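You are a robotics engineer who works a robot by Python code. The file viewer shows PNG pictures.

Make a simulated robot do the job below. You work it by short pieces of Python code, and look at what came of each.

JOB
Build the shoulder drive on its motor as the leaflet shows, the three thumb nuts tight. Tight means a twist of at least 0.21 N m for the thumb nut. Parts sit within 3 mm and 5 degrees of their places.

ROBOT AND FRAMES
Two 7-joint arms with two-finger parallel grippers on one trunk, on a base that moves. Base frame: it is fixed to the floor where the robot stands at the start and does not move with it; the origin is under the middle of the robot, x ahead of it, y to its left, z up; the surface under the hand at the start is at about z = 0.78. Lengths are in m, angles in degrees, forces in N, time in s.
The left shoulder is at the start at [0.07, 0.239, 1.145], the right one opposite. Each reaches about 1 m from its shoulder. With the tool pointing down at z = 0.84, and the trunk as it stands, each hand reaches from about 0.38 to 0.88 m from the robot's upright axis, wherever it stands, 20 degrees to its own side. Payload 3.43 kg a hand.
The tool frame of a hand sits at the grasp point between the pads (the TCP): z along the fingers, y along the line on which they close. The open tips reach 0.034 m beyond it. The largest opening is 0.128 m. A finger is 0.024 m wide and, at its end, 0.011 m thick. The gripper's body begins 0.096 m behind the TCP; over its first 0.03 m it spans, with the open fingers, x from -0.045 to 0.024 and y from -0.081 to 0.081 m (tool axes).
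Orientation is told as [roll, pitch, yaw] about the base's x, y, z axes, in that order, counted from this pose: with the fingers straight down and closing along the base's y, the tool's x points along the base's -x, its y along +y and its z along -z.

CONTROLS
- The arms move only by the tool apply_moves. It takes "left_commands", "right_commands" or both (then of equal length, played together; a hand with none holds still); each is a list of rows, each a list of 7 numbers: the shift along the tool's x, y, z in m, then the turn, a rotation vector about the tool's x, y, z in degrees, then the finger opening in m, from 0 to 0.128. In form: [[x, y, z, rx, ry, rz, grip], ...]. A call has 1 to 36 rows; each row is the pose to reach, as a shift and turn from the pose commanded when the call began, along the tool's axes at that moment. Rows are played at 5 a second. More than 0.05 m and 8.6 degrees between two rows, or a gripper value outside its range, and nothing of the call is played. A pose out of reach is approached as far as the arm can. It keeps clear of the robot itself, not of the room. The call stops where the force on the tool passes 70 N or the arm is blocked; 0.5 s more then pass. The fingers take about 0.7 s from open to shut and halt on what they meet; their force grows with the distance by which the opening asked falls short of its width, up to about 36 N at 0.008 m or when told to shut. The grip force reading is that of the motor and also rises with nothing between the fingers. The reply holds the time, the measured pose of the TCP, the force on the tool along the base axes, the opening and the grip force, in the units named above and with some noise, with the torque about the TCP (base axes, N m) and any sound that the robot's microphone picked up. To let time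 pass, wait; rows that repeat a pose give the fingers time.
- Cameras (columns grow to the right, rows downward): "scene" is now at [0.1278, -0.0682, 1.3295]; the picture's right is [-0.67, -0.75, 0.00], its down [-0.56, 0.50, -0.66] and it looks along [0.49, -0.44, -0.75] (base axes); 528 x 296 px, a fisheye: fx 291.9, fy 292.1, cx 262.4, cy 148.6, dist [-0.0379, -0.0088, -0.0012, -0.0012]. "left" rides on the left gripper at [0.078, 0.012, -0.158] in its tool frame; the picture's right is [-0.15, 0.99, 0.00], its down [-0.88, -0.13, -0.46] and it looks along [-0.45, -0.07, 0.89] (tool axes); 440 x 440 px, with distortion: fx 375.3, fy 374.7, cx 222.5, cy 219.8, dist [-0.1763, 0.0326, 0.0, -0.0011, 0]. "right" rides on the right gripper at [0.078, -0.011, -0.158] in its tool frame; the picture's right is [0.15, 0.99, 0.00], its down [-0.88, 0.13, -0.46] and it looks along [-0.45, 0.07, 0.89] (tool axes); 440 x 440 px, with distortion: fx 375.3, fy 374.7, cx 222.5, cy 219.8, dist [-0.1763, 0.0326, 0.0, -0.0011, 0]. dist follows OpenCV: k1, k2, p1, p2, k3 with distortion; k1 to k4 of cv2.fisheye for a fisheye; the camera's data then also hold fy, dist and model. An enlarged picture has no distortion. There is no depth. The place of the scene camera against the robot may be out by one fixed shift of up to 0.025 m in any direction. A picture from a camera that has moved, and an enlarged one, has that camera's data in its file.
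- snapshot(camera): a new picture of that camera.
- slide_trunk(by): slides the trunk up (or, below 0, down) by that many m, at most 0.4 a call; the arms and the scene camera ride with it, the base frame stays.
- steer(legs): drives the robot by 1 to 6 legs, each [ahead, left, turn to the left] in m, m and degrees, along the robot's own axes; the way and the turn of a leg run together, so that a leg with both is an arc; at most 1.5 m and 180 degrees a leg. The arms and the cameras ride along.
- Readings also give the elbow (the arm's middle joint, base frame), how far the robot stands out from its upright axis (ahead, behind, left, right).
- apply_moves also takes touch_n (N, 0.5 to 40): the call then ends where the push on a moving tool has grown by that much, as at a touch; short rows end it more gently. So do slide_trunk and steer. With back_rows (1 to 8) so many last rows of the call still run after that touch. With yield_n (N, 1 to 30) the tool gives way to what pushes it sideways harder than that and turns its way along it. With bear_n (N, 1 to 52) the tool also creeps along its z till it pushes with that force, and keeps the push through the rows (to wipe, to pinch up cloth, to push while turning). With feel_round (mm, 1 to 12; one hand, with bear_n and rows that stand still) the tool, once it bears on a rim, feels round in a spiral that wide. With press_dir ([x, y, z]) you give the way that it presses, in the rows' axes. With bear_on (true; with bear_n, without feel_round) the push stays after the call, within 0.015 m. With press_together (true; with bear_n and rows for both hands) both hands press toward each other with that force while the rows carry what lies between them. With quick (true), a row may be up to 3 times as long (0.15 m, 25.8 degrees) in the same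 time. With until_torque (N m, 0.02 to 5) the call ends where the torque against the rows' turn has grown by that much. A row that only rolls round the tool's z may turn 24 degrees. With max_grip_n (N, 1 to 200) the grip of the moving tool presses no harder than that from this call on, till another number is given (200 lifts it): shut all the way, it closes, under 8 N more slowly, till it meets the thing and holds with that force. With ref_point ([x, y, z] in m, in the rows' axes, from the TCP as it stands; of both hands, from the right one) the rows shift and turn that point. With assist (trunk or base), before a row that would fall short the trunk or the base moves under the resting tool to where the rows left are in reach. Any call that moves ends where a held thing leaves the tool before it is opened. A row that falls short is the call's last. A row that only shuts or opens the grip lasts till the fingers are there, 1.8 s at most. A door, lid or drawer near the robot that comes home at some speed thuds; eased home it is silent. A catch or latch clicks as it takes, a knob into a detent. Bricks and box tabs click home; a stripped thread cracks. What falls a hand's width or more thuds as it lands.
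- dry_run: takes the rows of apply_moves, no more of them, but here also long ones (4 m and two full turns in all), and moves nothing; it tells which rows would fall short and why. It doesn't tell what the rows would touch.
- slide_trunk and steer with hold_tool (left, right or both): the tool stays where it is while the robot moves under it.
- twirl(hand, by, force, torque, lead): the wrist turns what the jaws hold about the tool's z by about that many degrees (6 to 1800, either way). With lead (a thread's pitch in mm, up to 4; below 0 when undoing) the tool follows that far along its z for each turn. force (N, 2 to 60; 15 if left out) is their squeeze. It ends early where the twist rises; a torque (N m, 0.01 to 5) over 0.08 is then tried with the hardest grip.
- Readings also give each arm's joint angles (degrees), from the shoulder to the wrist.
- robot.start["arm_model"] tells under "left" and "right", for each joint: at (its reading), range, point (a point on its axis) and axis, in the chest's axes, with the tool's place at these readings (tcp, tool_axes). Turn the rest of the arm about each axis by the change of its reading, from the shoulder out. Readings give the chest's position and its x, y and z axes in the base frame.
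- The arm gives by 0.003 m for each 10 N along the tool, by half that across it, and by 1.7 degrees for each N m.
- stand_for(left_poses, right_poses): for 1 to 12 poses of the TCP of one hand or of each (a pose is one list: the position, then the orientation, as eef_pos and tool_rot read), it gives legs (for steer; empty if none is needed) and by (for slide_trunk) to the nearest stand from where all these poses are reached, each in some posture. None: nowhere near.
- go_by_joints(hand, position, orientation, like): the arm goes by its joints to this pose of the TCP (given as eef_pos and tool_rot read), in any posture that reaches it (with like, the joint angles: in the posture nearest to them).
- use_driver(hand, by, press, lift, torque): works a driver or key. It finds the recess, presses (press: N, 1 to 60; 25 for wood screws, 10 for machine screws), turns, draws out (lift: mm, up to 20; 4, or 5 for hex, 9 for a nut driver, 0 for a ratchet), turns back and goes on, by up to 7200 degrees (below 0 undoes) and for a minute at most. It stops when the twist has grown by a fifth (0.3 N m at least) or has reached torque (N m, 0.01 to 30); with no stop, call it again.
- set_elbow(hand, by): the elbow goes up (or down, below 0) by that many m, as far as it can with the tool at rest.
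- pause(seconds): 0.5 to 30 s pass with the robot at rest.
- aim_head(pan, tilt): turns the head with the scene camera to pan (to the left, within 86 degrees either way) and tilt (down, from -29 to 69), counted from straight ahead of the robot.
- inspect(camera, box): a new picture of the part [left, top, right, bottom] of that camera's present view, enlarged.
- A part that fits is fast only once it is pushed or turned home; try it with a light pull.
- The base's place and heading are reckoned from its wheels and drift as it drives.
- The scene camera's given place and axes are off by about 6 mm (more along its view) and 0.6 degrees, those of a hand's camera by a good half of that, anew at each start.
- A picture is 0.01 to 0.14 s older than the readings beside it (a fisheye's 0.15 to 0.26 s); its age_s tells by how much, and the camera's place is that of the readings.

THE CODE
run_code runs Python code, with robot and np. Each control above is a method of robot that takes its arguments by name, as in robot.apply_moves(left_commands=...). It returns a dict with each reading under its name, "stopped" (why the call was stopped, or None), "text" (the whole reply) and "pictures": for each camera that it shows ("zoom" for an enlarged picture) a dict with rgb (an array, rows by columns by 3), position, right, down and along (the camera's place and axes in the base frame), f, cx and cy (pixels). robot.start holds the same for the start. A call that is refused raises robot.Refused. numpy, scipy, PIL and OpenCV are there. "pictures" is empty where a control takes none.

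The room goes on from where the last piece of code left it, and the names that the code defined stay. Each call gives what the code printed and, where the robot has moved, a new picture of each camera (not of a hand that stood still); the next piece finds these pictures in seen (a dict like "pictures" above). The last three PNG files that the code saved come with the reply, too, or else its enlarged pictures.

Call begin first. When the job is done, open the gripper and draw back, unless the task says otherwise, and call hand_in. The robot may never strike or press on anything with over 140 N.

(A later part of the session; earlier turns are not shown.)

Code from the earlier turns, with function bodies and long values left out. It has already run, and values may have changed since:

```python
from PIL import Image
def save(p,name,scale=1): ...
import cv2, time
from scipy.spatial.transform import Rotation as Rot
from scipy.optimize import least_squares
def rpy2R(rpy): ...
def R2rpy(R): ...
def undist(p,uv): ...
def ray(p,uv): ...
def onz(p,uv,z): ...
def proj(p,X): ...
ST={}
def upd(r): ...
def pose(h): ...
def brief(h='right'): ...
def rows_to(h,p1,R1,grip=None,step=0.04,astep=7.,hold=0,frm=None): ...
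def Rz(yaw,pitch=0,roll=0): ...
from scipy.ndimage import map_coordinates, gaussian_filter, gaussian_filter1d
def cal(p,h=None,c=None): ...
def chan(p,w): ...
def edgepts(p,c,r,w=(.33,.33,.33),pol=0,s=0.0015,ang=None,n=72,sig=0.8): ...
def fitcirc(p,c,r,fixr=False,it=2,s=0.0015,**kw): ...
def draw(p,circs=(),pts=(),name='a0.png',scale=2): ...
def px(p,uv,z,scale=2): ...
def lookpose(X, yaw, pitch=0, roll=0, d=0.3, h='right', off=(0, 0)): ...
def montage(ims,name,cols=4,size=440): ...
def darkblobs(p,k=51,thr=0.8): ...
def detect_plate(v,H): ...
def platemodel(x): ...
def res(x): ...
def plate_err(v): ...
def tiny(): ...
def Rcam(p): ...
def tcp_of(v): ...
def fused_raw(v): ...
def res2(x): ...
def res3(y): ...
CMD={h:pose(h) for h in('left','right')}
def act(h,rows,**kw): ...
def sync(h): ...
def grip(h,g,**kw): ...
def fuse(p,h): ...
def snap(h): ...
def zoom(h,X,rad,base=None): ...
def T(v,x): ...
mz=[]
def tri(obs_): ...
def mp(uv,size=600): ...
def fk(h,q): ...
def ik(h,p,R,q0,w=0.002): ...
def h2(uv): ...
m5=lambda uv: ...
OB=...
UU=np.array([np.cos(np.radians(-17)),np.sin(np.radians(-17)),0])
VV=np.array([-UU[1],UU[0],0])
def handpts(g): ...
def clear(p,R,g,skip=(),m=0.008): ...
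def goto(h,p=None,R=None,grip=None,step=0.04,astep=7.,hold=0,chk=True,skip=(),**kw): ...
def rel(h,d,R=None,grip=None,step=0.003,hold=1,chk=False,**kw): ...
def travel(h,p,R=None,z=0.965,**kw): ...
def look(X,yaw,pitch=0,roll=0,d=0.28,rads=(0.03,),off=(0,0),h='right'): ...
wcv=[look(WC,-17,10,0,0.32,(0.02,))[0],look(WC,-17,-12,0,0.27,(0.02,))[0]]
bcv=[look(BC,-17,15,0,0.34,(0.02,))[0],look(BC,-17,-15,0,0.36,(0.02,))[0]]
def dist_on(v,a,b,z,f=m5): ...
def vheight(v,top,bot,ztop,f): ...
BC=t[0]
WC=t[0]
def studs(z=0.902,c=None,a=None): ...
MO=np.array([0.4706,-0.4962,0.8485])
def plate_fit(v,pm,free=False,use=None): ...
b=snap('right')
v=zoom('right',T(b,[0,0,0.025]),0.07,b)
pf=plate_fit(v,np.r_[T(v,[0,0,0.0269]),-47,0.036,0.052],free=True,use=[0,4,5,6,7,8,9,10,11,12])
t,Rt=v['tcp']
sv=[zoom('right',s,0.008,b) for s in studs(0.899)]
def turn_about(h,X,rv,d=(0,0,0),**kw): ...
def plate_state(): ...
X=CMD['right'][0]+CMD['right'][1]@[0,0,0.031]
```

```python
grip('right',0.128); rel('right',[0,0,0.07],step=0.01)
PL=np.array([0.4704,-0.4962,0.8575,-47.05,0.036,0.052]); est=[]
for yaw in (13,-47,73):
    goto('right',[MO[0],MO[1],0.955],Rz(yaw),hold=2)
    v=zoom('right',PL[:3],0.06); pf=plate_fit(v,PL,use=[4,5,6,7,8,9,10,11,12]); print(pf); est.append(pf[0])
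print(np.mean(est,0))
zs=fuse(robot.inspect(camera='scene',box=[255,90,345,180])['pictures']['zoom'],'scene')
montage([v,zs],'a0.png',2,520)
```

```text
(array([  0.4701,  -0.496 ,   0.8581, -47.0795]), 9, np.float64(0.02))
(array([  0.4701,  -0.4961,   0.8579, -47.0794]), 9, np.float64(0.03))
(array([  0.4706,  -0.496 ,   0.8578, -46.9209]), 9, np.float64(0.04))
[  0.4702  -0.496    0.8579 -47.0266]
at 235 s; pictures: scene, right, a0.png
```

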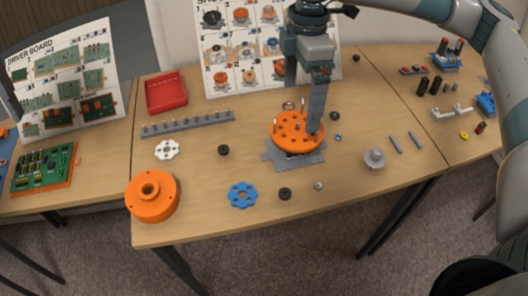

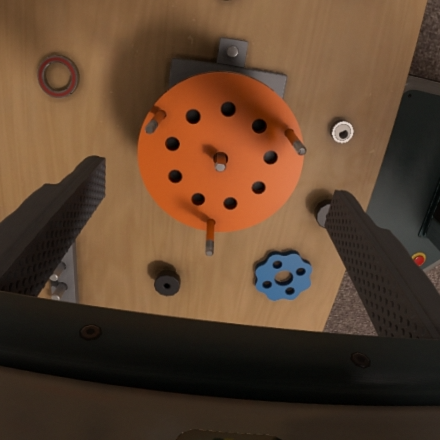

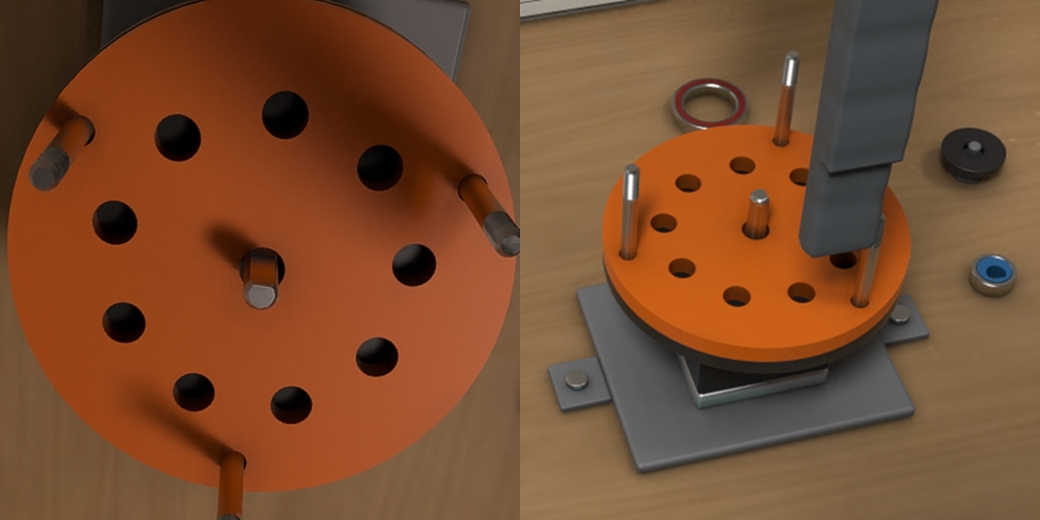

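```python
PL=np.array([0.4702,-0.4960,0.8579,-47.03,0.036,0.052])
PINS=[np.array([0.6540,-0.4139,0.812])+i*np.array([0.00815,0.02688,0]) for i in range(9)]
def find_top(v,c,r,s=0.0012,**kw):
    # coarse template search for a circle of radius r, then fine fit
    img=gaussian_filter(chan(v,kw.get('w',(.33,.33,.33))),1.0); a=np.linspace(0,2*np.pi,48,endpoint=False); E=np.stack([np.cos(a),np.sin(a),0*a],1)
    best=(-1,None)
    for dx in np.arange(-s,s+1e-9,0.0002):
        for dy in np.arange(-s,s+1e-9,0.0002):
            cc=np.array(c)+[dx,dy,0]
            u=proj(v,np.vstack([cc+E*(r-0.00015),cc+E*(r+0.00015)])); w=map_coordinates(img,[u[:,1],u[:,0]],order=1)
            sc=np.minimum(np.abs(w[:48]-w[48:]),12).mean()
            if sc>best[0]: best=(sc,cc)
    return fitcirc(v,best[1],r,fixr=kw.pop('fixr',False),s=0.0004,it=1,**kw)
SK=[f'pin{i}' for i in range(9)]
goto('right',grip=0.024)
travel('right',PINS[0]+[0,0,0.042],Rz(73),hold=2); brief(); print(ST['right_joint angles'])
v=zoom('right',PINS[0],0.015); c,r,e=find_top(v,PINS[0],0.0039,0.002); print(c,r,e)
draw(v,[(c,r)],[PINS[0]],'a0.png')
```

```text
right p [ 0.6556 -0.4139  0.8533] rpy [-0.1, 0.1, 73.0] F [0.4, -0.6, -0.1] M [0.03, 0.0, 0.01] op 0.0241 gf 0.0 stop None t 239.9
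[88.9, 17.4, -96.3, 75.7, 90.4, -83.1, -31.2]
[ 0.6532 -0.4128  0.812 ] 0.004001673359149363 0.013269855389254001
at 240 s; pictures: scene, right, a0.png
```

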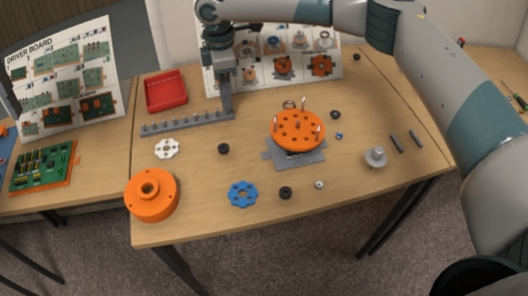

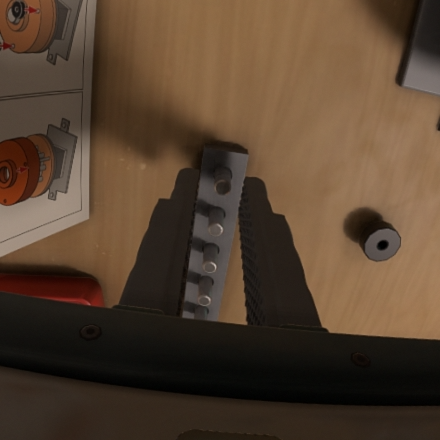

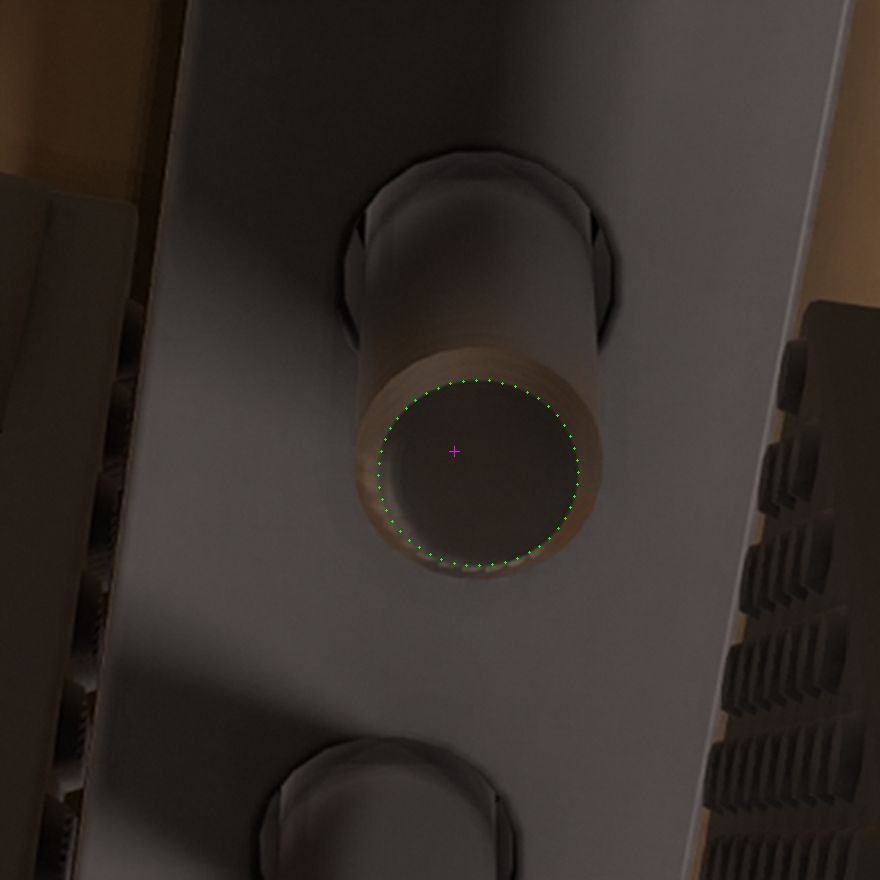

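```python
def intool(v,X): return v['tcp'][1].T@(np.array(X)-v['tcp'][0])
def servo_xy(v,X,toolxy=(0,0)):
    # shift needed so that the point X (seen in v) lies under tool point toolxy
    d=np.array(X)-T(v,[toolxy[0],toolxy[1],intool(v,X)[2]]); d[2]=0; return d
d=servo_xy(v,c); print(d)
goto('right',np.r_[(CMD['right'][0]+d)[:2],0.832],Rz(73),step=0.006,hold=1,chk=False); 
v=zoom('right',c,0.015); c,r,e=find_top(v,c,0.004); print(intool(v,c),r,e)
grip('right',0.0); brief()
v=zoom('right',c,0.015); c,r,e=find_top(v,c,0.004); print(intool(v,c),r,e); pt=intool(v,c)
rel('right',[0,0,0.03],step=0.005); brief()
b=snap('right'); v=zoom('right',T(b,[0,0,0.035]),0.015,b); c,r,e=find_top(v,T(v,pt),0.004); print(intool(v,c),r,e)
im=draw(v,[(c,r),(c-[0,0,0.029],0.005)],[],None)
S=snap('scene'); zs=zoom('scene',c,0.05,S)
montage([im,zs],'a0.png',2,600)
```

```text
[-0.0017  0.0012  0.    ]
[0.0006 0.0005 0.0205] 0.004007634638622588 0.012064837892602522
right p [ 0.654  -0.4104  0.8324] rpy [-0.1, 0.1, 73.0] F [0.1, 0.7, 0.2] M [-0.03, -0.01, 0.02] op 0.0081 gf 35.8 stop None t 241.9
[0.0006 0.0002 0.0204] 0.004029778369803561 0.014879284049749194
right p [ 0.6531 -0.4126  0.8624] rpy [-0.1, 0.1, 73.0] F [-0.6, 0.1, 0.1] M [0.01, 0.0, 0.03] op 0.0081 gf 35.8 stop None t 244.4
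[0.0007 0.0001 0.0204] 0.004028015570917462 0.04104849579530771
at 244 s; pictures: scene, right, a0.png
```

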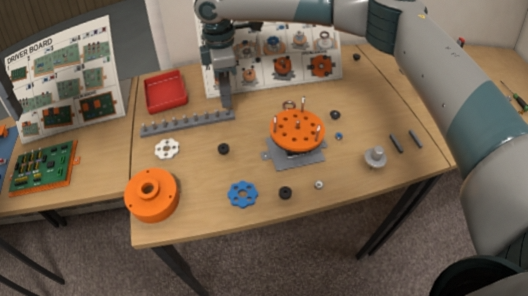

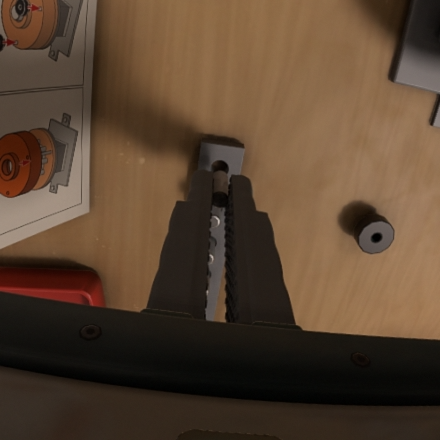

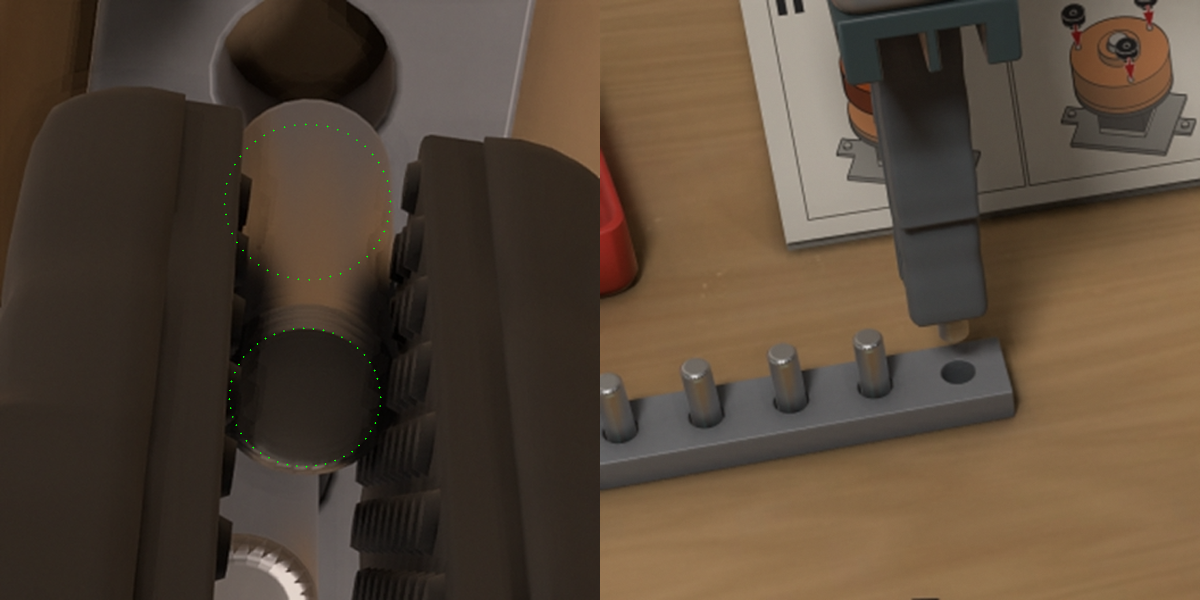

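```python
def yaw_of(R): return R2rpy(R)[2]
def pin_bottom(v,pt,L=0.031):
    c0=T(v,[pt[0],pt[1],pt[2]+L]); a0=yaw_of(v['tcp'][1])+180
    ang=a0+np.linspace(-45,45,31); best=None
    E,st=edgepts(v,c0,0.005,s=0.002,ang=ang)
    f=lambda x:(np.linalg.norm(E-x/1000,axis=1)-0.005)*1000
    o=least_squares(f,c0[:2]*1000,loss='cauchy',f_scale=0.1)
    c=np.r_[o.x/1000,c0[2]]
    return c,np.median(np.abs(o.fun))
cb,e=pin_bottom(v,pt); print(intool(v,cb),e)
HA=[-47.03+k for k in(20,60,100,140,180,220,260,300,340)]
HOLES=[np.array([PL[0]+0.036*np.cos(np.radians(a)),PL[1]+0.036*np.sin(np.radians(a)),PL[2]]) for a in HA]
HYAW=[62.97,-77.03,-37.03,2.97,42.97,82.97,-57.03,-17.03,22.97]
del OB['pin0']
k=7; R=Rz(HYAW[k]); pb=intool(v,cb); tg=HOLES[k]-R@np.r_[pb[:2],0]
travel('right',[tg[0],tg[1],0.975],R,z=0.975)
goto('right',[tg[0],tg[1],PL[2]+0.0524+0.025],R,step=0.01,hold=2,chk=False); brief()
b=snap('right'); v=zoom('right',PL[:3],0.055,b); pf=plate_fit(v,PL,use=range(4,13)); print(pf)
v2=zoom('right',T(b,[0,0,0.045]),0.017,b); cb,e=pin_bottom(v2,pt); print(intool(v2,cb),e); c,r,e=find_top(v2,T(v2,pt),0.004); print(intool(v2,c),r,e)
montage([v,draw(v2,[(c,r),(cb,0.005),(HOLES[k],0.0052)],[],None)],'a0.png',2,600)
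```

```text
[0.0015 0.     0.0514] 0.007355136072536607
right p [ 0.4613 -0.5316  0.9354] rpy [0.2, -0.1, -16.8] F [-0.3, 0.5, -0.3] M [-0.01, 0.0, -0.01] op 0.0081 gf 35.6 stop None t 250.6
(array([  0.4704,  -0.4957,   0.8586, -47.1497]), 7, np.float64(0.04))
[0.0014 0.     0.0514] 0.04632851820335869
[0.0003 0.0003 0.0204] 0.004026557888079191 0.16791993602143213
at 251 s; pictures: scene, right, a0.png
```

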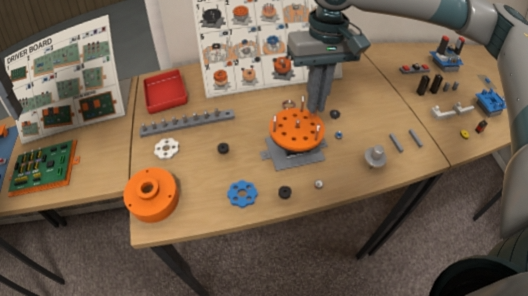

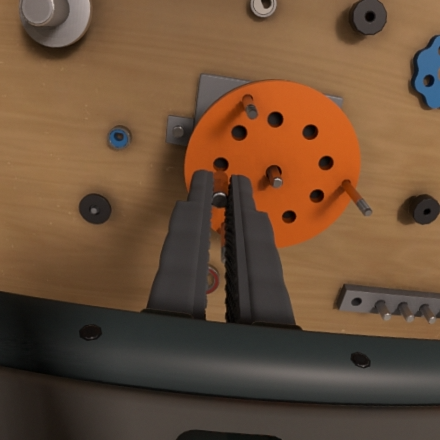

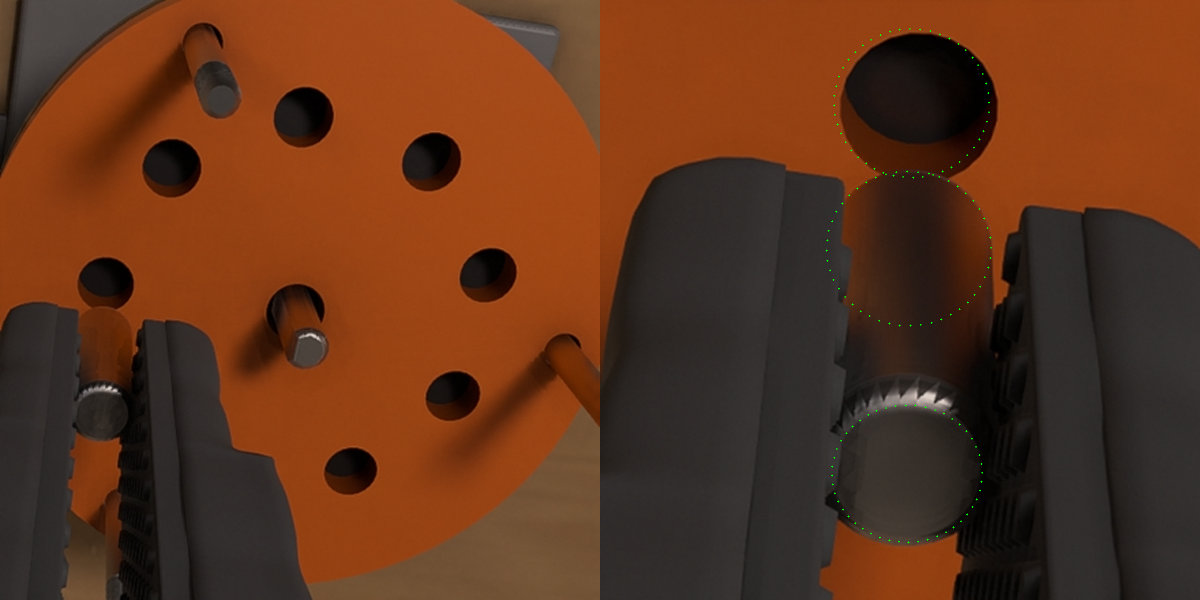

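```python
def hole_in(v,pf,k):
    a=np.radians(HA[k]); return np.array([pf[0]+0.036*np.cos(a),pf[1]+0.036*np.sin(a),pf[2]])
def align_pin(pb,k,b=None):
    v=zoom('right',PL[:3],0.055,b); pf=plate_fit(v,PL,use=range(4,13))
    hx=hole_in(v,pf[0],k); tip=T(v,pb+[0,0,0.001]); d=hx-tip
    print('n',pf[1],'err mm',(d*1000).round(2)); return d
d=align_pin(pb,k)
rel('right',d+[0,0,0.002],step=0.005,hold=2); d=align_pin(pb,k)
rel('right',[d[0],d[1],0],hold=1); d=align_pin(pb,k)
r=rel('right',[0,0,d[2]-0.012],step=0.001,touch_n=4,hold=1); brief()
upd(robot.pause(seconds=0.5)); print(ST['right_mean force']); d=align_pin(pb,k)
tiny()
```

```text
n 7 err mm [ -0.11   0.52 -24.25]
n 6 err mm [-0.18 -0.21 -2.85]
n 7 err mm [ 0.21 -0.08 -2.01]
STOP: stopped in row 15 (right hand): the force on the tool changed by as much as was asked; the commanded pose now lies on the row's line, as far along as the tool got
right p [ 0.4606 -0.5309  0.9032] rpy [0.2, -0.1, -16.8] F [-0.4, 0.5, 0.5] M [-0.01, -0.03, -0.01] op 0.0081 gf 36.0 stop stopped in row 15 (right hand): the force on the tool changed by as much as was asked; the commanded pose now lies on the row's line, as far along as the tool got t 256.1
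[0.36, -0.18, -0.38]
n 6 err mm [ 0.26 -0.08  7.85]
at 257 s; pictures: scene, right, t.png
```

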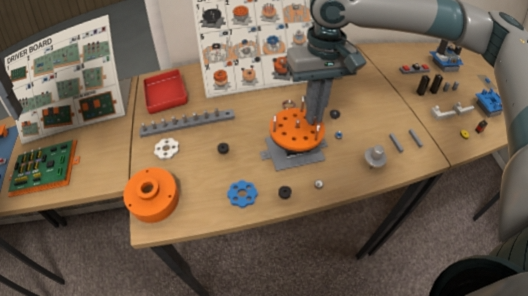

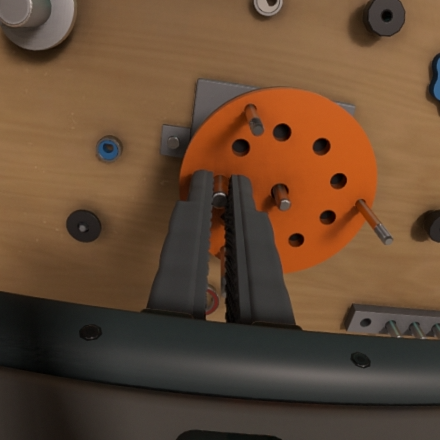

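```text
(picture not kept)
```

```python
grip('right',0.016); rel('right',[0,0,0.06],step=0.01,hold=0)
DONE={7}
for p_ in PINS: p_[2]=0.814
def pick_pin(i,k):
    R=Rz(73); Rk=Rz(HYAW[k])
    sx=[(Rk.T@(s-HOLES[k])) for s in studs(PL[2])]; sx=min(sx,key=np.linalg.norm)
    ox=0.0012*np.sign(sx[0]) if np.linalg.norm(sx)<0.03 else 0.
    travel('right',PINS[i]+[0,0,0.048],R,grip=0.024,hold=1,z=0.96)
    v=zoom('right',PINS[i],0.015); c,r,e=find_top(v,PINS[i],0.004,0.003)
    assert e<0.12 and abs(r-0.004)<0.0002,(c,r,e)
    d=servo_xy(v,c,(ox,0))
    goto('right',np.r_[(CMD['right'][0]+d)[:2],0.8325],R,step=0.008,hold=1,chk=False)
    v=zoom('right',c,0.015); c,r,e=find_top(v,c,0.004); t=intool(v,c)
    if abs(t[1])>0.0007 or abs(t[0]-ox)>0.0009: rel('right',servo_xy(v,c,(ox,0)))
    grip('right',0.0); assert 0.006<ST['right_opening']<0.0105,ST['right_opening']
    v=zoom('right',c,0.015); c,r,e=find_top(v,c,0.004); pt=intool(v,c)
    rel('right',[0,0,0.025],step=0.006); OB.pop(f'pin{i}',None)
    b=snap('right'); v=zoom('right',T(b,[0,0,0.035]),0.015,b); cb,e2=pin_bottom(v,pt,0.033); pb=intool(v,cb)
    print('pin',i,'top',(pt*1000).round(1),round(e,2),'bottom',(pb*1000).round(1),round(e2,2))
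    if e2>0.1 or np.linalg.norm((pb-pt)[:2])>0.0015: print('bottom doubtful'); pb=pt+[0,0,0.033]
    return pb
def plate_off(b=None,k=None,seek=True):
    b=b or snap('right'); v=zoom('right',PL[:3]+[0,0,0.008],0.055,b); D=[]
    for j in range(9):
        if j==k and not seek: continue
        X=HOLES[j]+([0,0,0.026] if j in DONE else 0); u=proj(v,X)
        if min(u)<20 or max(u)>420: continue
        if j in DONE: c,r,e=find_top(v,X,0.004,0.001); ok=e<0.07 and abs(r-0.004)<0.00015
        else: c,r,e=fitcirc(v,X,0.00516,w=(1,0,0),pol=1,s=0.002,it=3); ok=e<0.08 and abs(r-0.00516)<0.00015
        if ok: D.append(c-X)
    return v,(np.median(D,0) if len(D)>=2 else np.zeros(3)),len(D)
def align_pin(pb,k,seek=False):
    v,o,n=plate_off(k=k,seek=seek); d=HOLES[k]+o-T(v,pb+[0,0,0.001])
    print('  n',n,'off',(o*1000).round(2)[:2],'err mm',(d*1000).round(2)); return d
def put_pin(pb,k):
    R=Rz(HYAW[k]); tg=HOLES[k]-R@np.r_[pb[:2],0]; zt=PL[2]+pb[2]+0.001
    travel('right',[tg[0],tg[1],0.975],R,z=0.975)
    goto('right',[tg[0],tg[1],zt+0.03],R,step=0.012,hold=2,chk=False)
    d=align_pin(pb,k,True); assert np.linalg.norm(d[:2])<0.004
    r=rel('right',d+[0,0,0.0025],step=0.005,hold=2,touch_n=4); assert not r['stopped']
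    d=align_pin(pb,k)
    if np.linalg.norm(d[:2])>0.0003: rel('right',[d[0],d[1],0],hold=1)
    r=rel('right',[0,0,d[2]-0.012],step=0.001,touch_n=4,hold=1)
    dep=zt-CMD['right'][0][2]; print('  depth',round(dep*1000,1),ST['right_wrist_force'])
    assert dep>0.0062,'not home'
    grip('right',0.016); r=rel('right',[0,0,0.045],step=0.01,hold=0); DONE.add(k)
import builtins
_print=builtins.print
pb=pick_pin(1,8); put_pin(pb,8)
tiny()
```

```text
pin 1 top [-0.8  0.1 17.8] 0.08 bottom [-0.7  0.1 50.9] 0.01
  n 6 off [ 0.11 -0.19] err mm [  0.41   0.35 -29.99]
  n 5 off [-0.2  -0.06] err mm [-0.46  0.45 -2.39]
STOP: stopped in row 15 (right hand): the force on the tool changed by as much as was asked; the commanded pose now lies on the row's line, as far along as the tool got
  depth 7.8 [0.0, 0.6, 0.2]
at 280 s; pictures: scene, right, t.png
```

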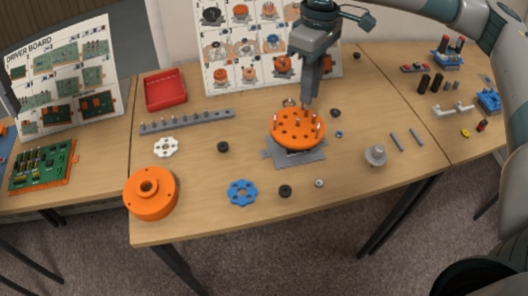

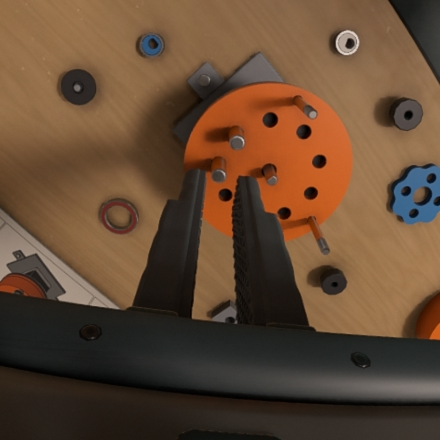

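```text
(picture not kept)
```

```python
for i,k in[(2,0),(3,1)]:
    pb=pick_pin(i,k); put_pin(pb,k); print(ST['right_joint angles'])
tiny()
```

```text
pin 2 top [ 0.7  0.1 17.8] 0.03 bottom [ 0.7  0.  50.8] 0.01
  n 5 off [ 0.76 -0.31] err mm [  0.24   0.6  -29.86]
  n 4 off [ 0.54 -0.75] err mm [ 0.2  -1.45 -3.21]
STOP: stopped in row 16 (right hand): the force on the tool changed by as much as was asked; the commanded pose now lies on the row's line, as far along as the tool got
  depth 7.7 [0.4, 0.1, 1.1]
[94.4, 42.0, -89.9, 108.2, 93.8, -91.9, -13.3]
pin 3 top [-0.4  0.1 18.2] 0.1 bottom [-0.4 -0.  51.2] 0.01
  n 6 off [ 0.63 -1.16] err mm [ -1.22   0.75 -30.69]
  n 6 off [ 0.4  -0.39] err mm [ 1.33 -0.29 -2.6 ]
STOP: stopped in row 7 (right hand): the force on the tool changed by as much as was asked; the commanded pose now lies on the row's line, as far along as the tool got
  depth 0.6 [0.4, 0.0, -1.1]
Traceback (most recent call last):
  File "code49", line 3, in <module>
    pb=pick_pin(i,k); put_pin(pb,k); print(ST['right_joint angles'])
                      ~~~~~~~^^^^^^
  File "code48", line 46, in put_pin
    assert dep>0.0062,'not home'
           ^^^^^^^^^^
AssertionError: not home
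at 323 s; pictures: scene, right, 481_zoom.png, 486_zoom.png, 489_zoom.png
```

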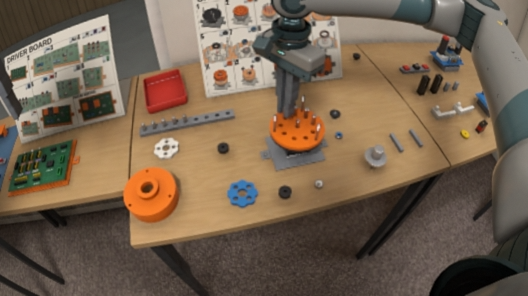

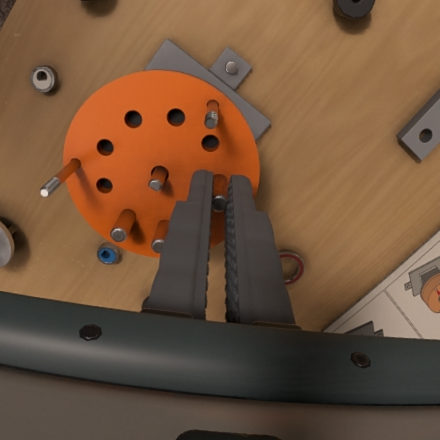

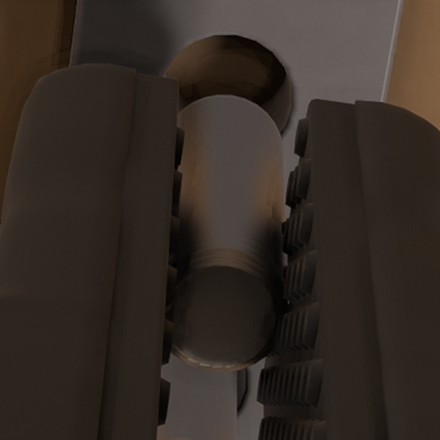

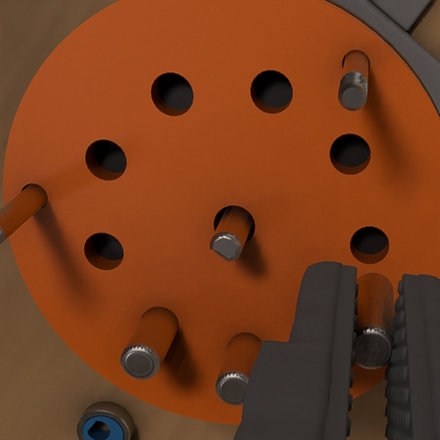

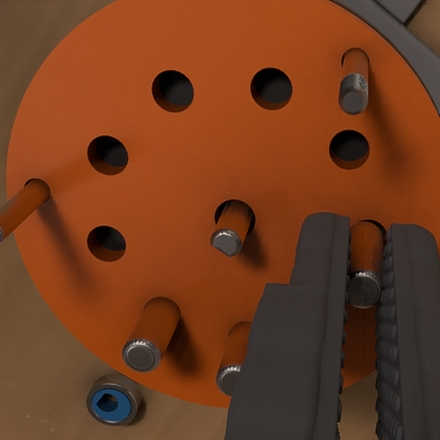

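```python
def insert_pin(pb,k):
    zt=PL[2]+pb[2]+0.001
    for tr in range(4):
        for it in range(4):
            d=align_pin(pb,k)
            if np.linalg.norm(d[:2])<0.0004: break
            rel('right',[d[0]*0.85,d[1]*0.85,0],hold=2)
        r=rel('right',[0,0,d[2]-0.012],step=0.001,touch_n=4,hold=1)
        dep=zt-CMD['right'][0][2]; print('  depth',round(dep*1000,1),ST['right_wrist_force'])
        if dep>0.0062: break
        align_pin(pb,k)
        rel('right',[0,0,dep+0.0015],hold=2)
    assert dep>0.0062,'not home'
    grip('right',0.016); r=rel('right',[0,0,0.045],step=0.01,hold=0); DONE.add(k)
def put_pin(pb,k):
    R=Rz(HYAW[k]); tg=HOLES[k]-R@np.r_[pb[:2],0]; zt=PL[2]+pb[2]+0.001
    travel('right',[tg[0],tg[1],0.975],R,z=0.975)
    goto('right',[tg[0],tg[1],zt+0.03],R,step=0.012,hold=3,chk=False)
    d=align_pin(pb,k,True); assert np.linalg.norm(d[:2])<0.004
    r=rel('right',d+[0,0,0.002],step=0.004,hold=2,touch_n=4); assert not r['stopped']
    insert_pin(pb,k)
import io,contextlib
_goto=goto
def goto(*a,**k):
    buf=io.StringIO()
    with contextlib.redirect_stdout(buf): r=_goto(*a,**k)
    s=buf.getvalue().strip()
    if s: print(s[:70])
    return r
def brief(h='right'):
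    print(h,'p',np.array(ST[h+'_eef_pos']),'rpy',ST[h+'_tool_rot'],'F',ST[h+'_wrist_force'],'M',ST[h+'_moment'],'op',ST[h+'_opening'],'gf',ST[h+'_grip_force'],'t',ST['clock'])
tiny()
align_pin(pb,1); rel('right',[0,0,0.002],hold=2); insert_pin(pb,1)
pb=pick_pin(4,2); put_pin(pb,2)
```

```text
n 6 off [-0.07 -0.57] err mm [-0.29 -0.73  0.62]
  n 5 off [ 0.1  -0.43] err mm [-1.02 -0.69 -1.48]
  n 6 off [0.22 0.05] err mm [ 0.22  0.48 -1.71]
  n 6 off [ 0.26 -0.18] err mm [ 0.01 -0.01 -1.62]
STOP: stopped in row 13 (right hand): the force on the tool changed by
  depth 6.7 [0.1, -0.3, -0.2]
pin 4 top [ 1.   0.1 17.9] 0.07 bottom [ 1.   0.  50.9] 0.01
  n 5 off [ 0.66 -0.64] err mm [  0.94  -0.28 -30.23]
  n 4 off [ 0.84 -0.37] err mm [-0.71 -0.17 -1.46]
  n 4 off [ 0.74 -0.37] err mm [-0.45 -0.11 -1.47]
  n 4 off [ 0.63 -0.37] err mm [-0.48 -0.03 -1.44]
  n 4 off [-0.03 -0.34] err mm [ 1.01  0.32 -1.57]
STOP: stopped in row 14 (right hand): the force on the tool changed by
  depth 7.2 [0.7, 0.0, 0.1]
at 359 s; pictures: scene, right, t.png
```

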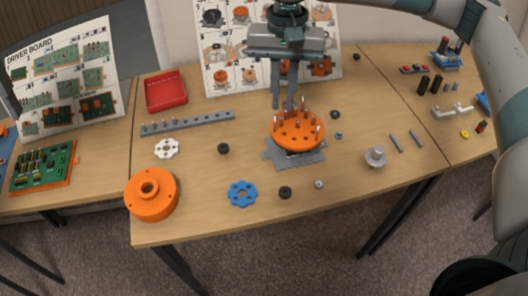

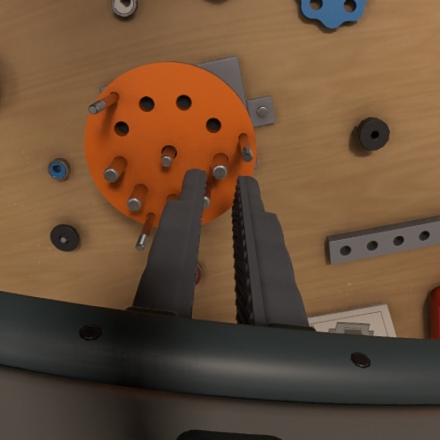

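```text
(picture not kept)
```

```python
tiny()
for i,k in[(5,6),(6,5)]:
    pb=pick_pin(i,k); put_pin(pb,k); print(ST['right_joint angles'])
```

```text
pin 5 top [ 0.2  0.1 18.2] 0.06 bottom [ 0.2  0.1 51.2] 0.01
  n 4 off [ 0.58 -0.67] err mm [  0.5   -0.53 -30.18]
  n 3 off [ 1.17 -0.3 ] err mm [ 0.65  0.32 -1.58]
  n 4 off [ 0.6  -0.34] err mm [-0.36  0.32 -0.85]
  n 3 off [ 0.44 -0.51] err mm [-0.27 -0.15 -0.77]
STOP: stopped in row 14 (right hand): the force on the tool changed by
  depth 8.5 [0.3, 0.0, 0.0]
[98.2, 48.0, -94.3, 119.8, 95.3, -88.8, 112.3]
pin 6 top [ 1.9  0.1 19. ] 0.02 bottom [ 1.8 -0.1 52. ] 0.01
  n 3 off [ 1.49 -0.48] err mm [  1.95  -0.38 -30.04]
  n 2 off [ 0.49 -0.72] err mm [-1.42 -0.41 -2.27]
  n 4 off [ 0.44 -0.48] err mm [-0.07  0.9  -2.66]
  n 2 off [ 1.05 -0.84] err mm [ 0.34 -0.49 -2.22]
  n 2 off [ 0.38 -0.84] err mm [-0.55 -0.94 -2.41]
STOP: stopped in row 14 (right hand): the force on the tool changed by
  depth 7.8 [0.5, 0.5, -0.7]
[88.7, 45.7, -84.5, 122.1, 91.5, -94.2, -23.0]
at 414 s; pictures: scene, right, t.png
```

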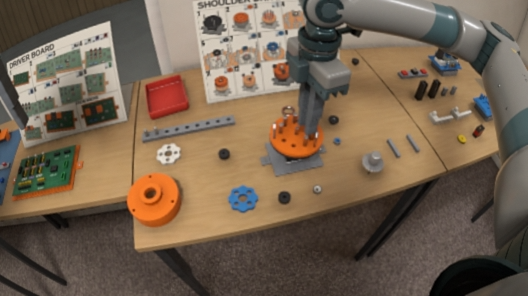

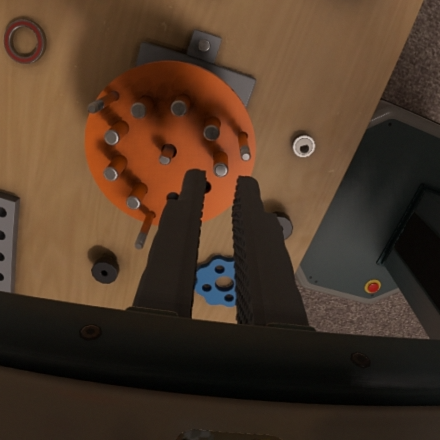

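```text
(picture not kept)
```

```python
tiny(); print(ST['chest position'])
for i,k in[(7,4),(8,3)]:
    pb=pick_pin(i,k); put_pin(pb,k); print(ST['right_joint angles'])
goto('right',CMD['right'][0]+[0,0,0.02],chk=False); goto('right',grip=0.128)
rv1=look(PL[:3]+[0,0,0.02],-17,18,0,0.29,(0.06,0.012))
rv2=look(PL[:3]+[0,0,0.02],-17,-20,0,0.33,(0.06,))
montage([rv1[0],rv2[0]],'a0.png',2,600)
```

```text
[0.011, -0.1506, 1.1626]
pin 7 top [-0.3 -0.  19.6] 0.03 bottom [-0.3  0.2 52.6] 0.01
  n 1 off [0. 0.] err mm [ -1.     0.27 -30.42]
  n 0 off [0. 0.] err mm [-0.08 -0.15 -2.29]
STOP: stopped in row 13 (right hand): the force on the tool changed by
  depth 8.3 [-0.8, 0.3, -0.3]
[88.9, 42.5, -83.4, 121.0, 92.0, -95.4, 19.1]
pin 8 top [-1.3  0.1 19.1] 0.03 bottom [-1.4  0.2 52.1] 0.01
  n 2 off [ 0.57 -0.63] err mm [  0.5   -0.74 -30.15]
  n 0 off [0. 0.] err mm [-0.03  0.48 -1.75]
  n 0 off [0. 0.] err mm [ 0.27 -0.2  -1.77]
STOP: stopped in row 14 (right hand): the force on the tool changed by
  depth 8.6 [1.0, 0.1, -0.4]
[85.9, 39.3, -81.3, 117.2, 89.6, -96.7, 58.0]
at 466 s; pictures: scene, right, t.png, a0.png
```

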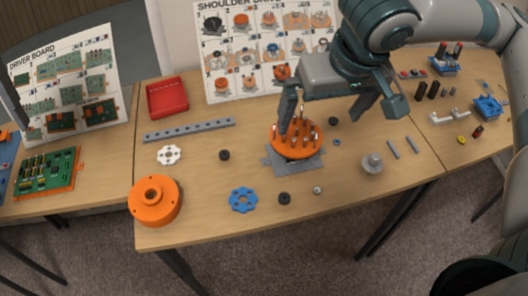

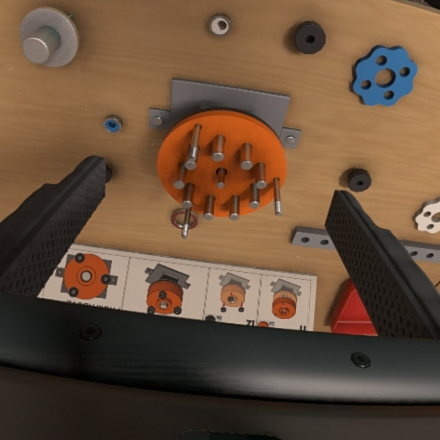

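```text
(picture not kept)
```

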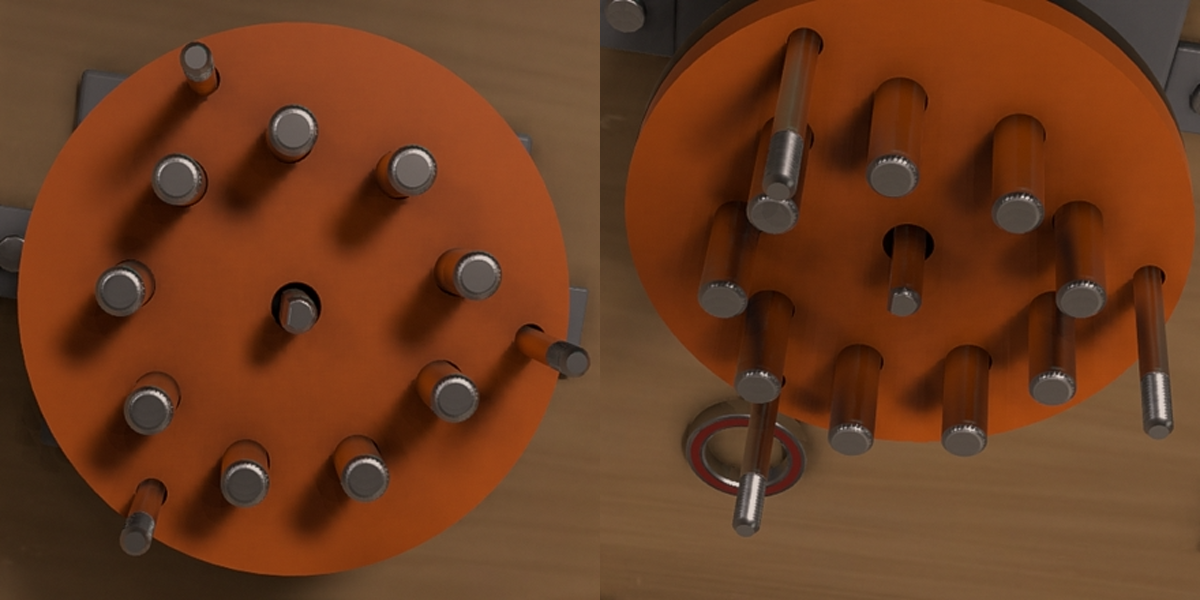

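```python
PTOP=[]
for j in range(9):
    X=HOLES[j]+[0,0,0.026]; o=[]
    for v in(rv1[0],rv2[0]):
        c,r,e=find_top(v,X,0.004,0.0014); o.append((v,proj(v,c)))
    t=tri(o); PTOP.append(t[0]); print(j,((t[0]-X)*1000).round(2),t[1])
def rectify(v,c,half,n=500,up=None):
    # top view in the base frame turned so that picture-up is UU (away from the robot) and picture-left is VV
    g=np.linspace(-half,half,n); X=np.array(c)+(-g[:,None,None])*UU+(-g[None,:,None])*VV
    u=proj(v,X.reshape(-1,3)).reshape(n,n,2).astype(np.float32)
    return cv2.remap(np.ascontiguousarray(v['rgb']).astype(np.uint8),u[...,0],u[...,1],cv2.INTER_CUBIC)
def grid(im,half,stepmm=1):
    im=im.copy(); n=im.shape[0]
    for t in np.arange(-int(half*1000),half*1000+.01,stepmm):
        q=int(round((t/1000+half)/(2*half)*(n-1)))
        cv2.line(im,(q,0),(q,8),(0,255,0),1);cv2.line(im,(0,q),(8,q),(0,255,0),1)
    cv2.drawMarker(im,(n//2,n//2),(255,0,255),cv2.MARKER_CROSS,12,1); return im
SHT=np.array([0.4706,-0.4962,0.8765])
montage([grid(rectify(rv1[1],SHT,0.006),0.006),grid(rectify(mz[3],SHT,0.006),0.006),grid(rectify(mz[2],SHT,0.006),0.006)],'a0.png',3,500)
```

```text
0 [ 2.15 -0.95 -3.5 ] [0.74 0.74]
1 [ 1.55 -0.39 -2.79] [0.38 0.38]
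2 [ 1.7  -0.09 -2.32] [0.24 0.24]
3 [ 0.47  0.36 -0.7 ] [0.1 0.1]
4 [ 0.27 -0.12 -0.58] [0.2 0.2]
5 [ 0.2  -0.21 -1.01] [0.15 0.15]
6 [ 0.6  -0.56 -0.6 ] [0.1 0.1]
7 [ 1.08  0.06 -1.66] [0.57 0.57]
8 [ 1.79 -0.95 -1.76] [0.61 0.61]
at 466 s; pictures: a0.png
```

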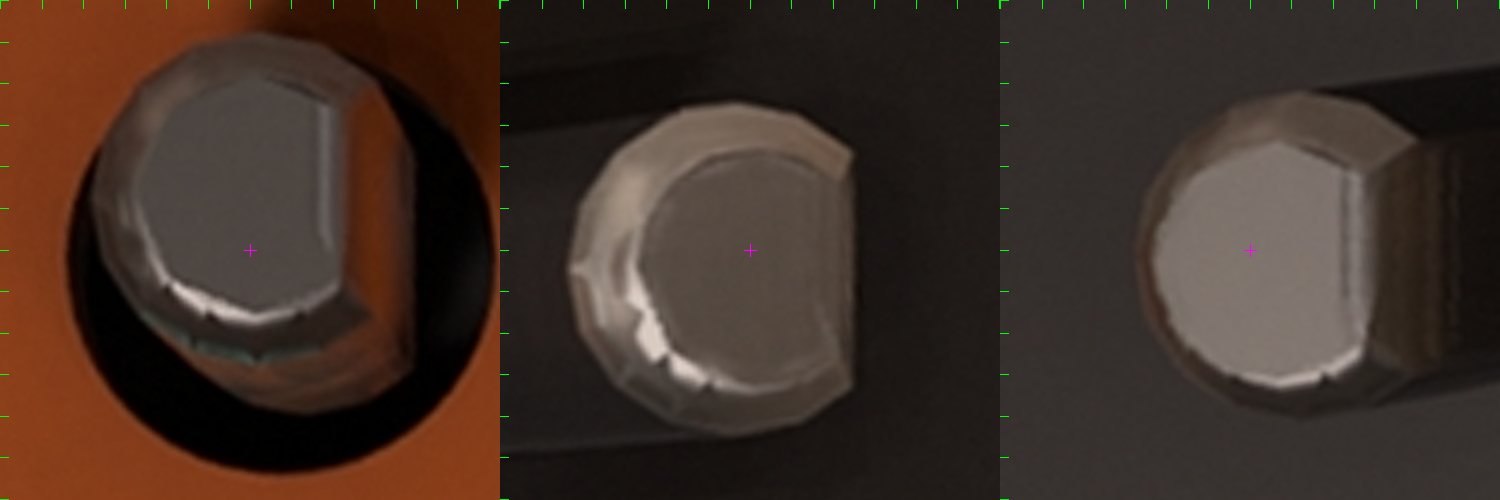

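```python
A=[(177,180),(292,129),(413,169),(478,275),(455,398),(365,479),(246,483),(149,410),(121,289)]
B=[(773,214),(893,178),(1018,214),(1080,300),(1052,388),(964,440),(851,439),(759,386),(723,299)]
for a,b in zip(A,B):
    t=tri([(rv1[0],mp(a)),(rv2[0],mp(b))]); print(t[0],t[1],round(np.degrees(np.arctan2(t[0][1]-PL[1],t[0][0]-PL[0])),1))
print('shaft',tri([(rv1[0],mp((298,315))),(rv2[0],mp((904,302)))]))
def cam_fit(v,c,col):
    # outer ring, coloured core, D bore; returns centre, bore centre, flat normal angle
    w=(.33,.33,.33) if col=='w' else (-1,0,1)
    c1,r1,e1=fitcirc(v,c,0.0075,w=w,pol=-1,s=0.002,it=3)
    im=rectify(v,c1,0.012,480); g=cv2.GaussianBlur(im.astype(np.float32)@np.array(w,np.float32),(0,0),1.5)
    return c1,r1,e1,im
for v,c,col in((wcv[0],np.r_[WC[:2],0.788],'w'),(bcv[0],np.r_[BC[:2],0.788],'b')):
    c1,r1,e1,im=cam_fit(v,c,col); print(c1,r1,e1)
    if col=='w': i1=im; WC=c1
    else: i2=im; BC=c1
montage([grid(i1,0.012),grid(i2,0.012)],'a0.png',2,480)
```

```text
[ 0.4413 -0.5162  0.8816] [0.14 0.14] -145.1
[ 0.4351 -0.492   0.8824] [0.32 0.32] 173.4
[ 0.4464 -0.4696  0.8822] [0.08 0.08] 132.0
[ 0.4692 -0.4598  0.8821] [0.03 0.03] 91.5
[ 0.4934 -0.4678  0.8814] [0.05 0.05] 50.6
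[ 0.507  -0.4884  0.8812] [0.19 0.19] 11.7
[ 0.5037 -0.5127  0.8816] [0.13 0.13] -26.5
[ 0.4857 -0.5294  0.8816] [0.36 0.36] -65.2
[ 0.4607 -0.5308  0.8822] [0.16 0.16] -105.4
shaft (array([ 0.472 , -0.4964,  0.8746]), array([0.32, 0.32]))
[ 0.3612 -0.4831  0.788 ] 0.007466553102445797 0.012019202649721922
[ 0.4473 -0.6162  0.788 ] 0.0075016940047788845 0.015343465411065283
at 466 s; pictures: a0.png
```

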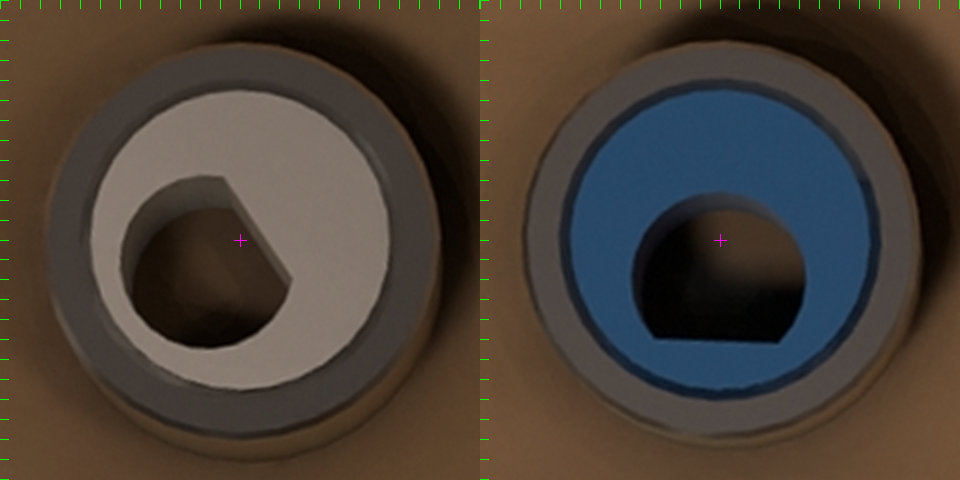

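```python
def zoom(h,X,rad,base=None):
    b=base or snap(h)
    X=np.array(X,float)
    uv=proj(b,X); d=np.linalg.norm(X-b['position']); s=max(rad/d*b['f'],30)
    H,W=b['rgb'].shape[:2]
    box=[int(max(0,uv[0]-s)),int(max(0,uv[1]-s)),int(min(W,uv[0]+s)),int(min(H,uv[1]+s))]
    q=fuse(robot.inspect(camera=h,box=box)['pictures']['zoom'],h)
    for k in('position','right','down','along','tcp'):
        if k in b: q[k]=b[k]
    return q
def dpts(c,ang,ecc):
    # outline of the D bore for a cam centred at c whose flat faces ang; ecc=+1 white, -1 blue
    n=np.array([np.cos(np.radians(ang)),np.sin(np.radians(ang)),0]); t=np.array([-n[1],n[0],0]); bc=np.array(c)-ecc*0.002*n
    a=np.radians(np.linspace(55,305,26)); N=np.cos(a)[:,None]*n+np.sin(a)[:,None]*t
    s=np.linspace(-.0026,.0026,14)
    return np.vstack([bc+0.00433*N,bc+0.003*n+s[:,None]*t]),np.vstack([N,np.tile(n,(14,1))]),bc
def cam_pose(v,c,ang,col,rng=12):
    w=(.33,.33,.33) if col=='w' else (-1,0,1); ecc=1 if col=='w' else -1
    c1,r1,e1=fitcirc(v,c,0.0075,w=w,pol=-1,s=0.0018,it=3)
    img=gaussian_filter(chan(v,w if col=='w' else (0,.3,.7)),0.8); sc=[]; A=ang+np.arange(-rng,rng+.01,0.25)
    for a in A:
        X,N,_=dpts(c1,a,ecc); u=proj(v,np.vstack([X+N*0.00012,X-N*0.00012])); q=map_coordinates(img,[u[:,1],u[:,0]],order=1)
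        sc.append((q[:40]-q[40:]).mean())
    a=A[int(np.argmax(gaussian_filter1d(sc,2)))]
    return c1,a,dpts(c1,a,ecc)[2],(round(r1*1000,2),round(e1,3))
def drawcam(v,c,a,ecc):
    im=draw(v,[(c,0.0075)],[],None)
    for u in proj(v,dpts(c,a,ecc)[0])*2+.5: cv2.circle(im,(int(round(u[0])),int(round(u[1]))),1,(0,255,0),-1)
    return im
travel('right',WC+[0,0,0.045],Rz(107.2),grip=0.034,hold=2,skip=['wcam']); brief()
v=zoom('right',WC,0.016); c,a,bc,e=cam_pose(v,WC,-72.8,'w'); print(c,a,e,intool(v,c))
d=servo_xy(v,c)
goto('right',np.r_[(CMD['right'][0]+d)[:2],0.8175],Rz(a+180),step=0.005,hold=2,chk=False)
v=zoom('right',WC,0.016); c,a,bc,e=cam_pose(v,WC,-72.8,'w'); print(c,a,e,intool(v,c)); brief()
Image.fromarray(drawcam(v,c,a,1)).resize((600,600)).save('a0.png')
```

```text
Traceback (most recent call last):
  File "code55", line 31, in <module>
    travel('right',WC+[0,0,0.045],Rz(107.2),grip=0.034,hold=2,skip=['wcam']); brief()
    ~~~~~~^^^^^^^^^^^^^^^^^^^^^^^^^^^^^^^^^^^^^^^^^^^^^^^^^^^^^^^^^^^^^^^^^^
  File "code28", line 45, in travel
    if p[2]<z: goto(h,p,R,**kw)
               ~~~~^^^^^^^^^^^^
  File "code50", line 27, in goto
    with contextlib.redirect_stdout(buf): r=_goto(*a,**k)
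                                            ~~~~~^^^^^^^^
  File "code28", line 33, in goto
    if c: raise RuntimeError(f'path near {c} at {p0+Rr@np.array(L[:3])}')
          ^^^^^^^^^^^^^^^^^^^^^^^^^^^^^^^^^^^^^^^^^^^^^^^^^^^^^^^^^^^^^^^
RuntimeError: path near motor at [ 0.3612 -0.4832  0.8641]
at 470 s; pictures: scene, right
```

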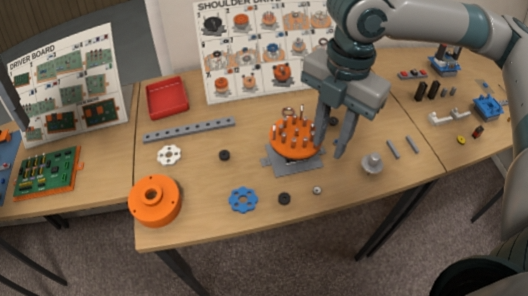

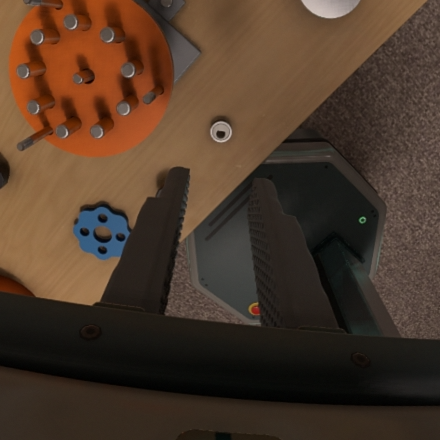

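```python
goto('right',grip=0.030)
r=goto('right',WC+[0,0,0.045],Rz(107.2),step=0.005,hold=2,chk=False,touch_n=4); brief()
v=zoom('right',WC,0.016); c,a,bc,e=cam_pose(v,WC,-72.8,'w'); print(c,a,e,intool(v,c))
d=servo_xy(v,c)
goto('right',np.r_[(CMD['right'][0]+d)[:2],0.8165],Rz(a+180),step=0.003,hold=2,chk=False,touch_n=4)
v=zoom('right',WC,0.016); c,a,bc,e=cam_pose(v,WC,-72.8,'w'); print(c,a,e,intool(v,c)); brief()
Image.fromarray(drawcam(v,c,a,1)).resize((600,600)).save('a0.png')
```

```text
right p [ 0.3602 -0.4816  0.8329] rpy [-0.1, -0.1, 107.3] F [0.2, -0.6, 1.4] M [-0.01, 0.04, 0.04] op 0.0304 gf 0.1 t 476.6
[ 0.3608 -0.4829  0.788 ] -72.8 (np.float64(7.48), 0.011) [0.0006 0.0002 0.0451]
[ 0.361  -0.4831  0.788 ] -73.05 (np.float64(7.49), 0.009) [-0.0008  0.0002  0.0285]
right p [ 0.3608 -0.4842  0.8163] rpy [-0.1, -0.1, 107.3] F [0.4, 0.2, 0.3] M [0.01, 0.02, -0.02] op 0.0304 gf 0.0 t 478.3
at 478 s; pictures: scene, right, a0.png
```

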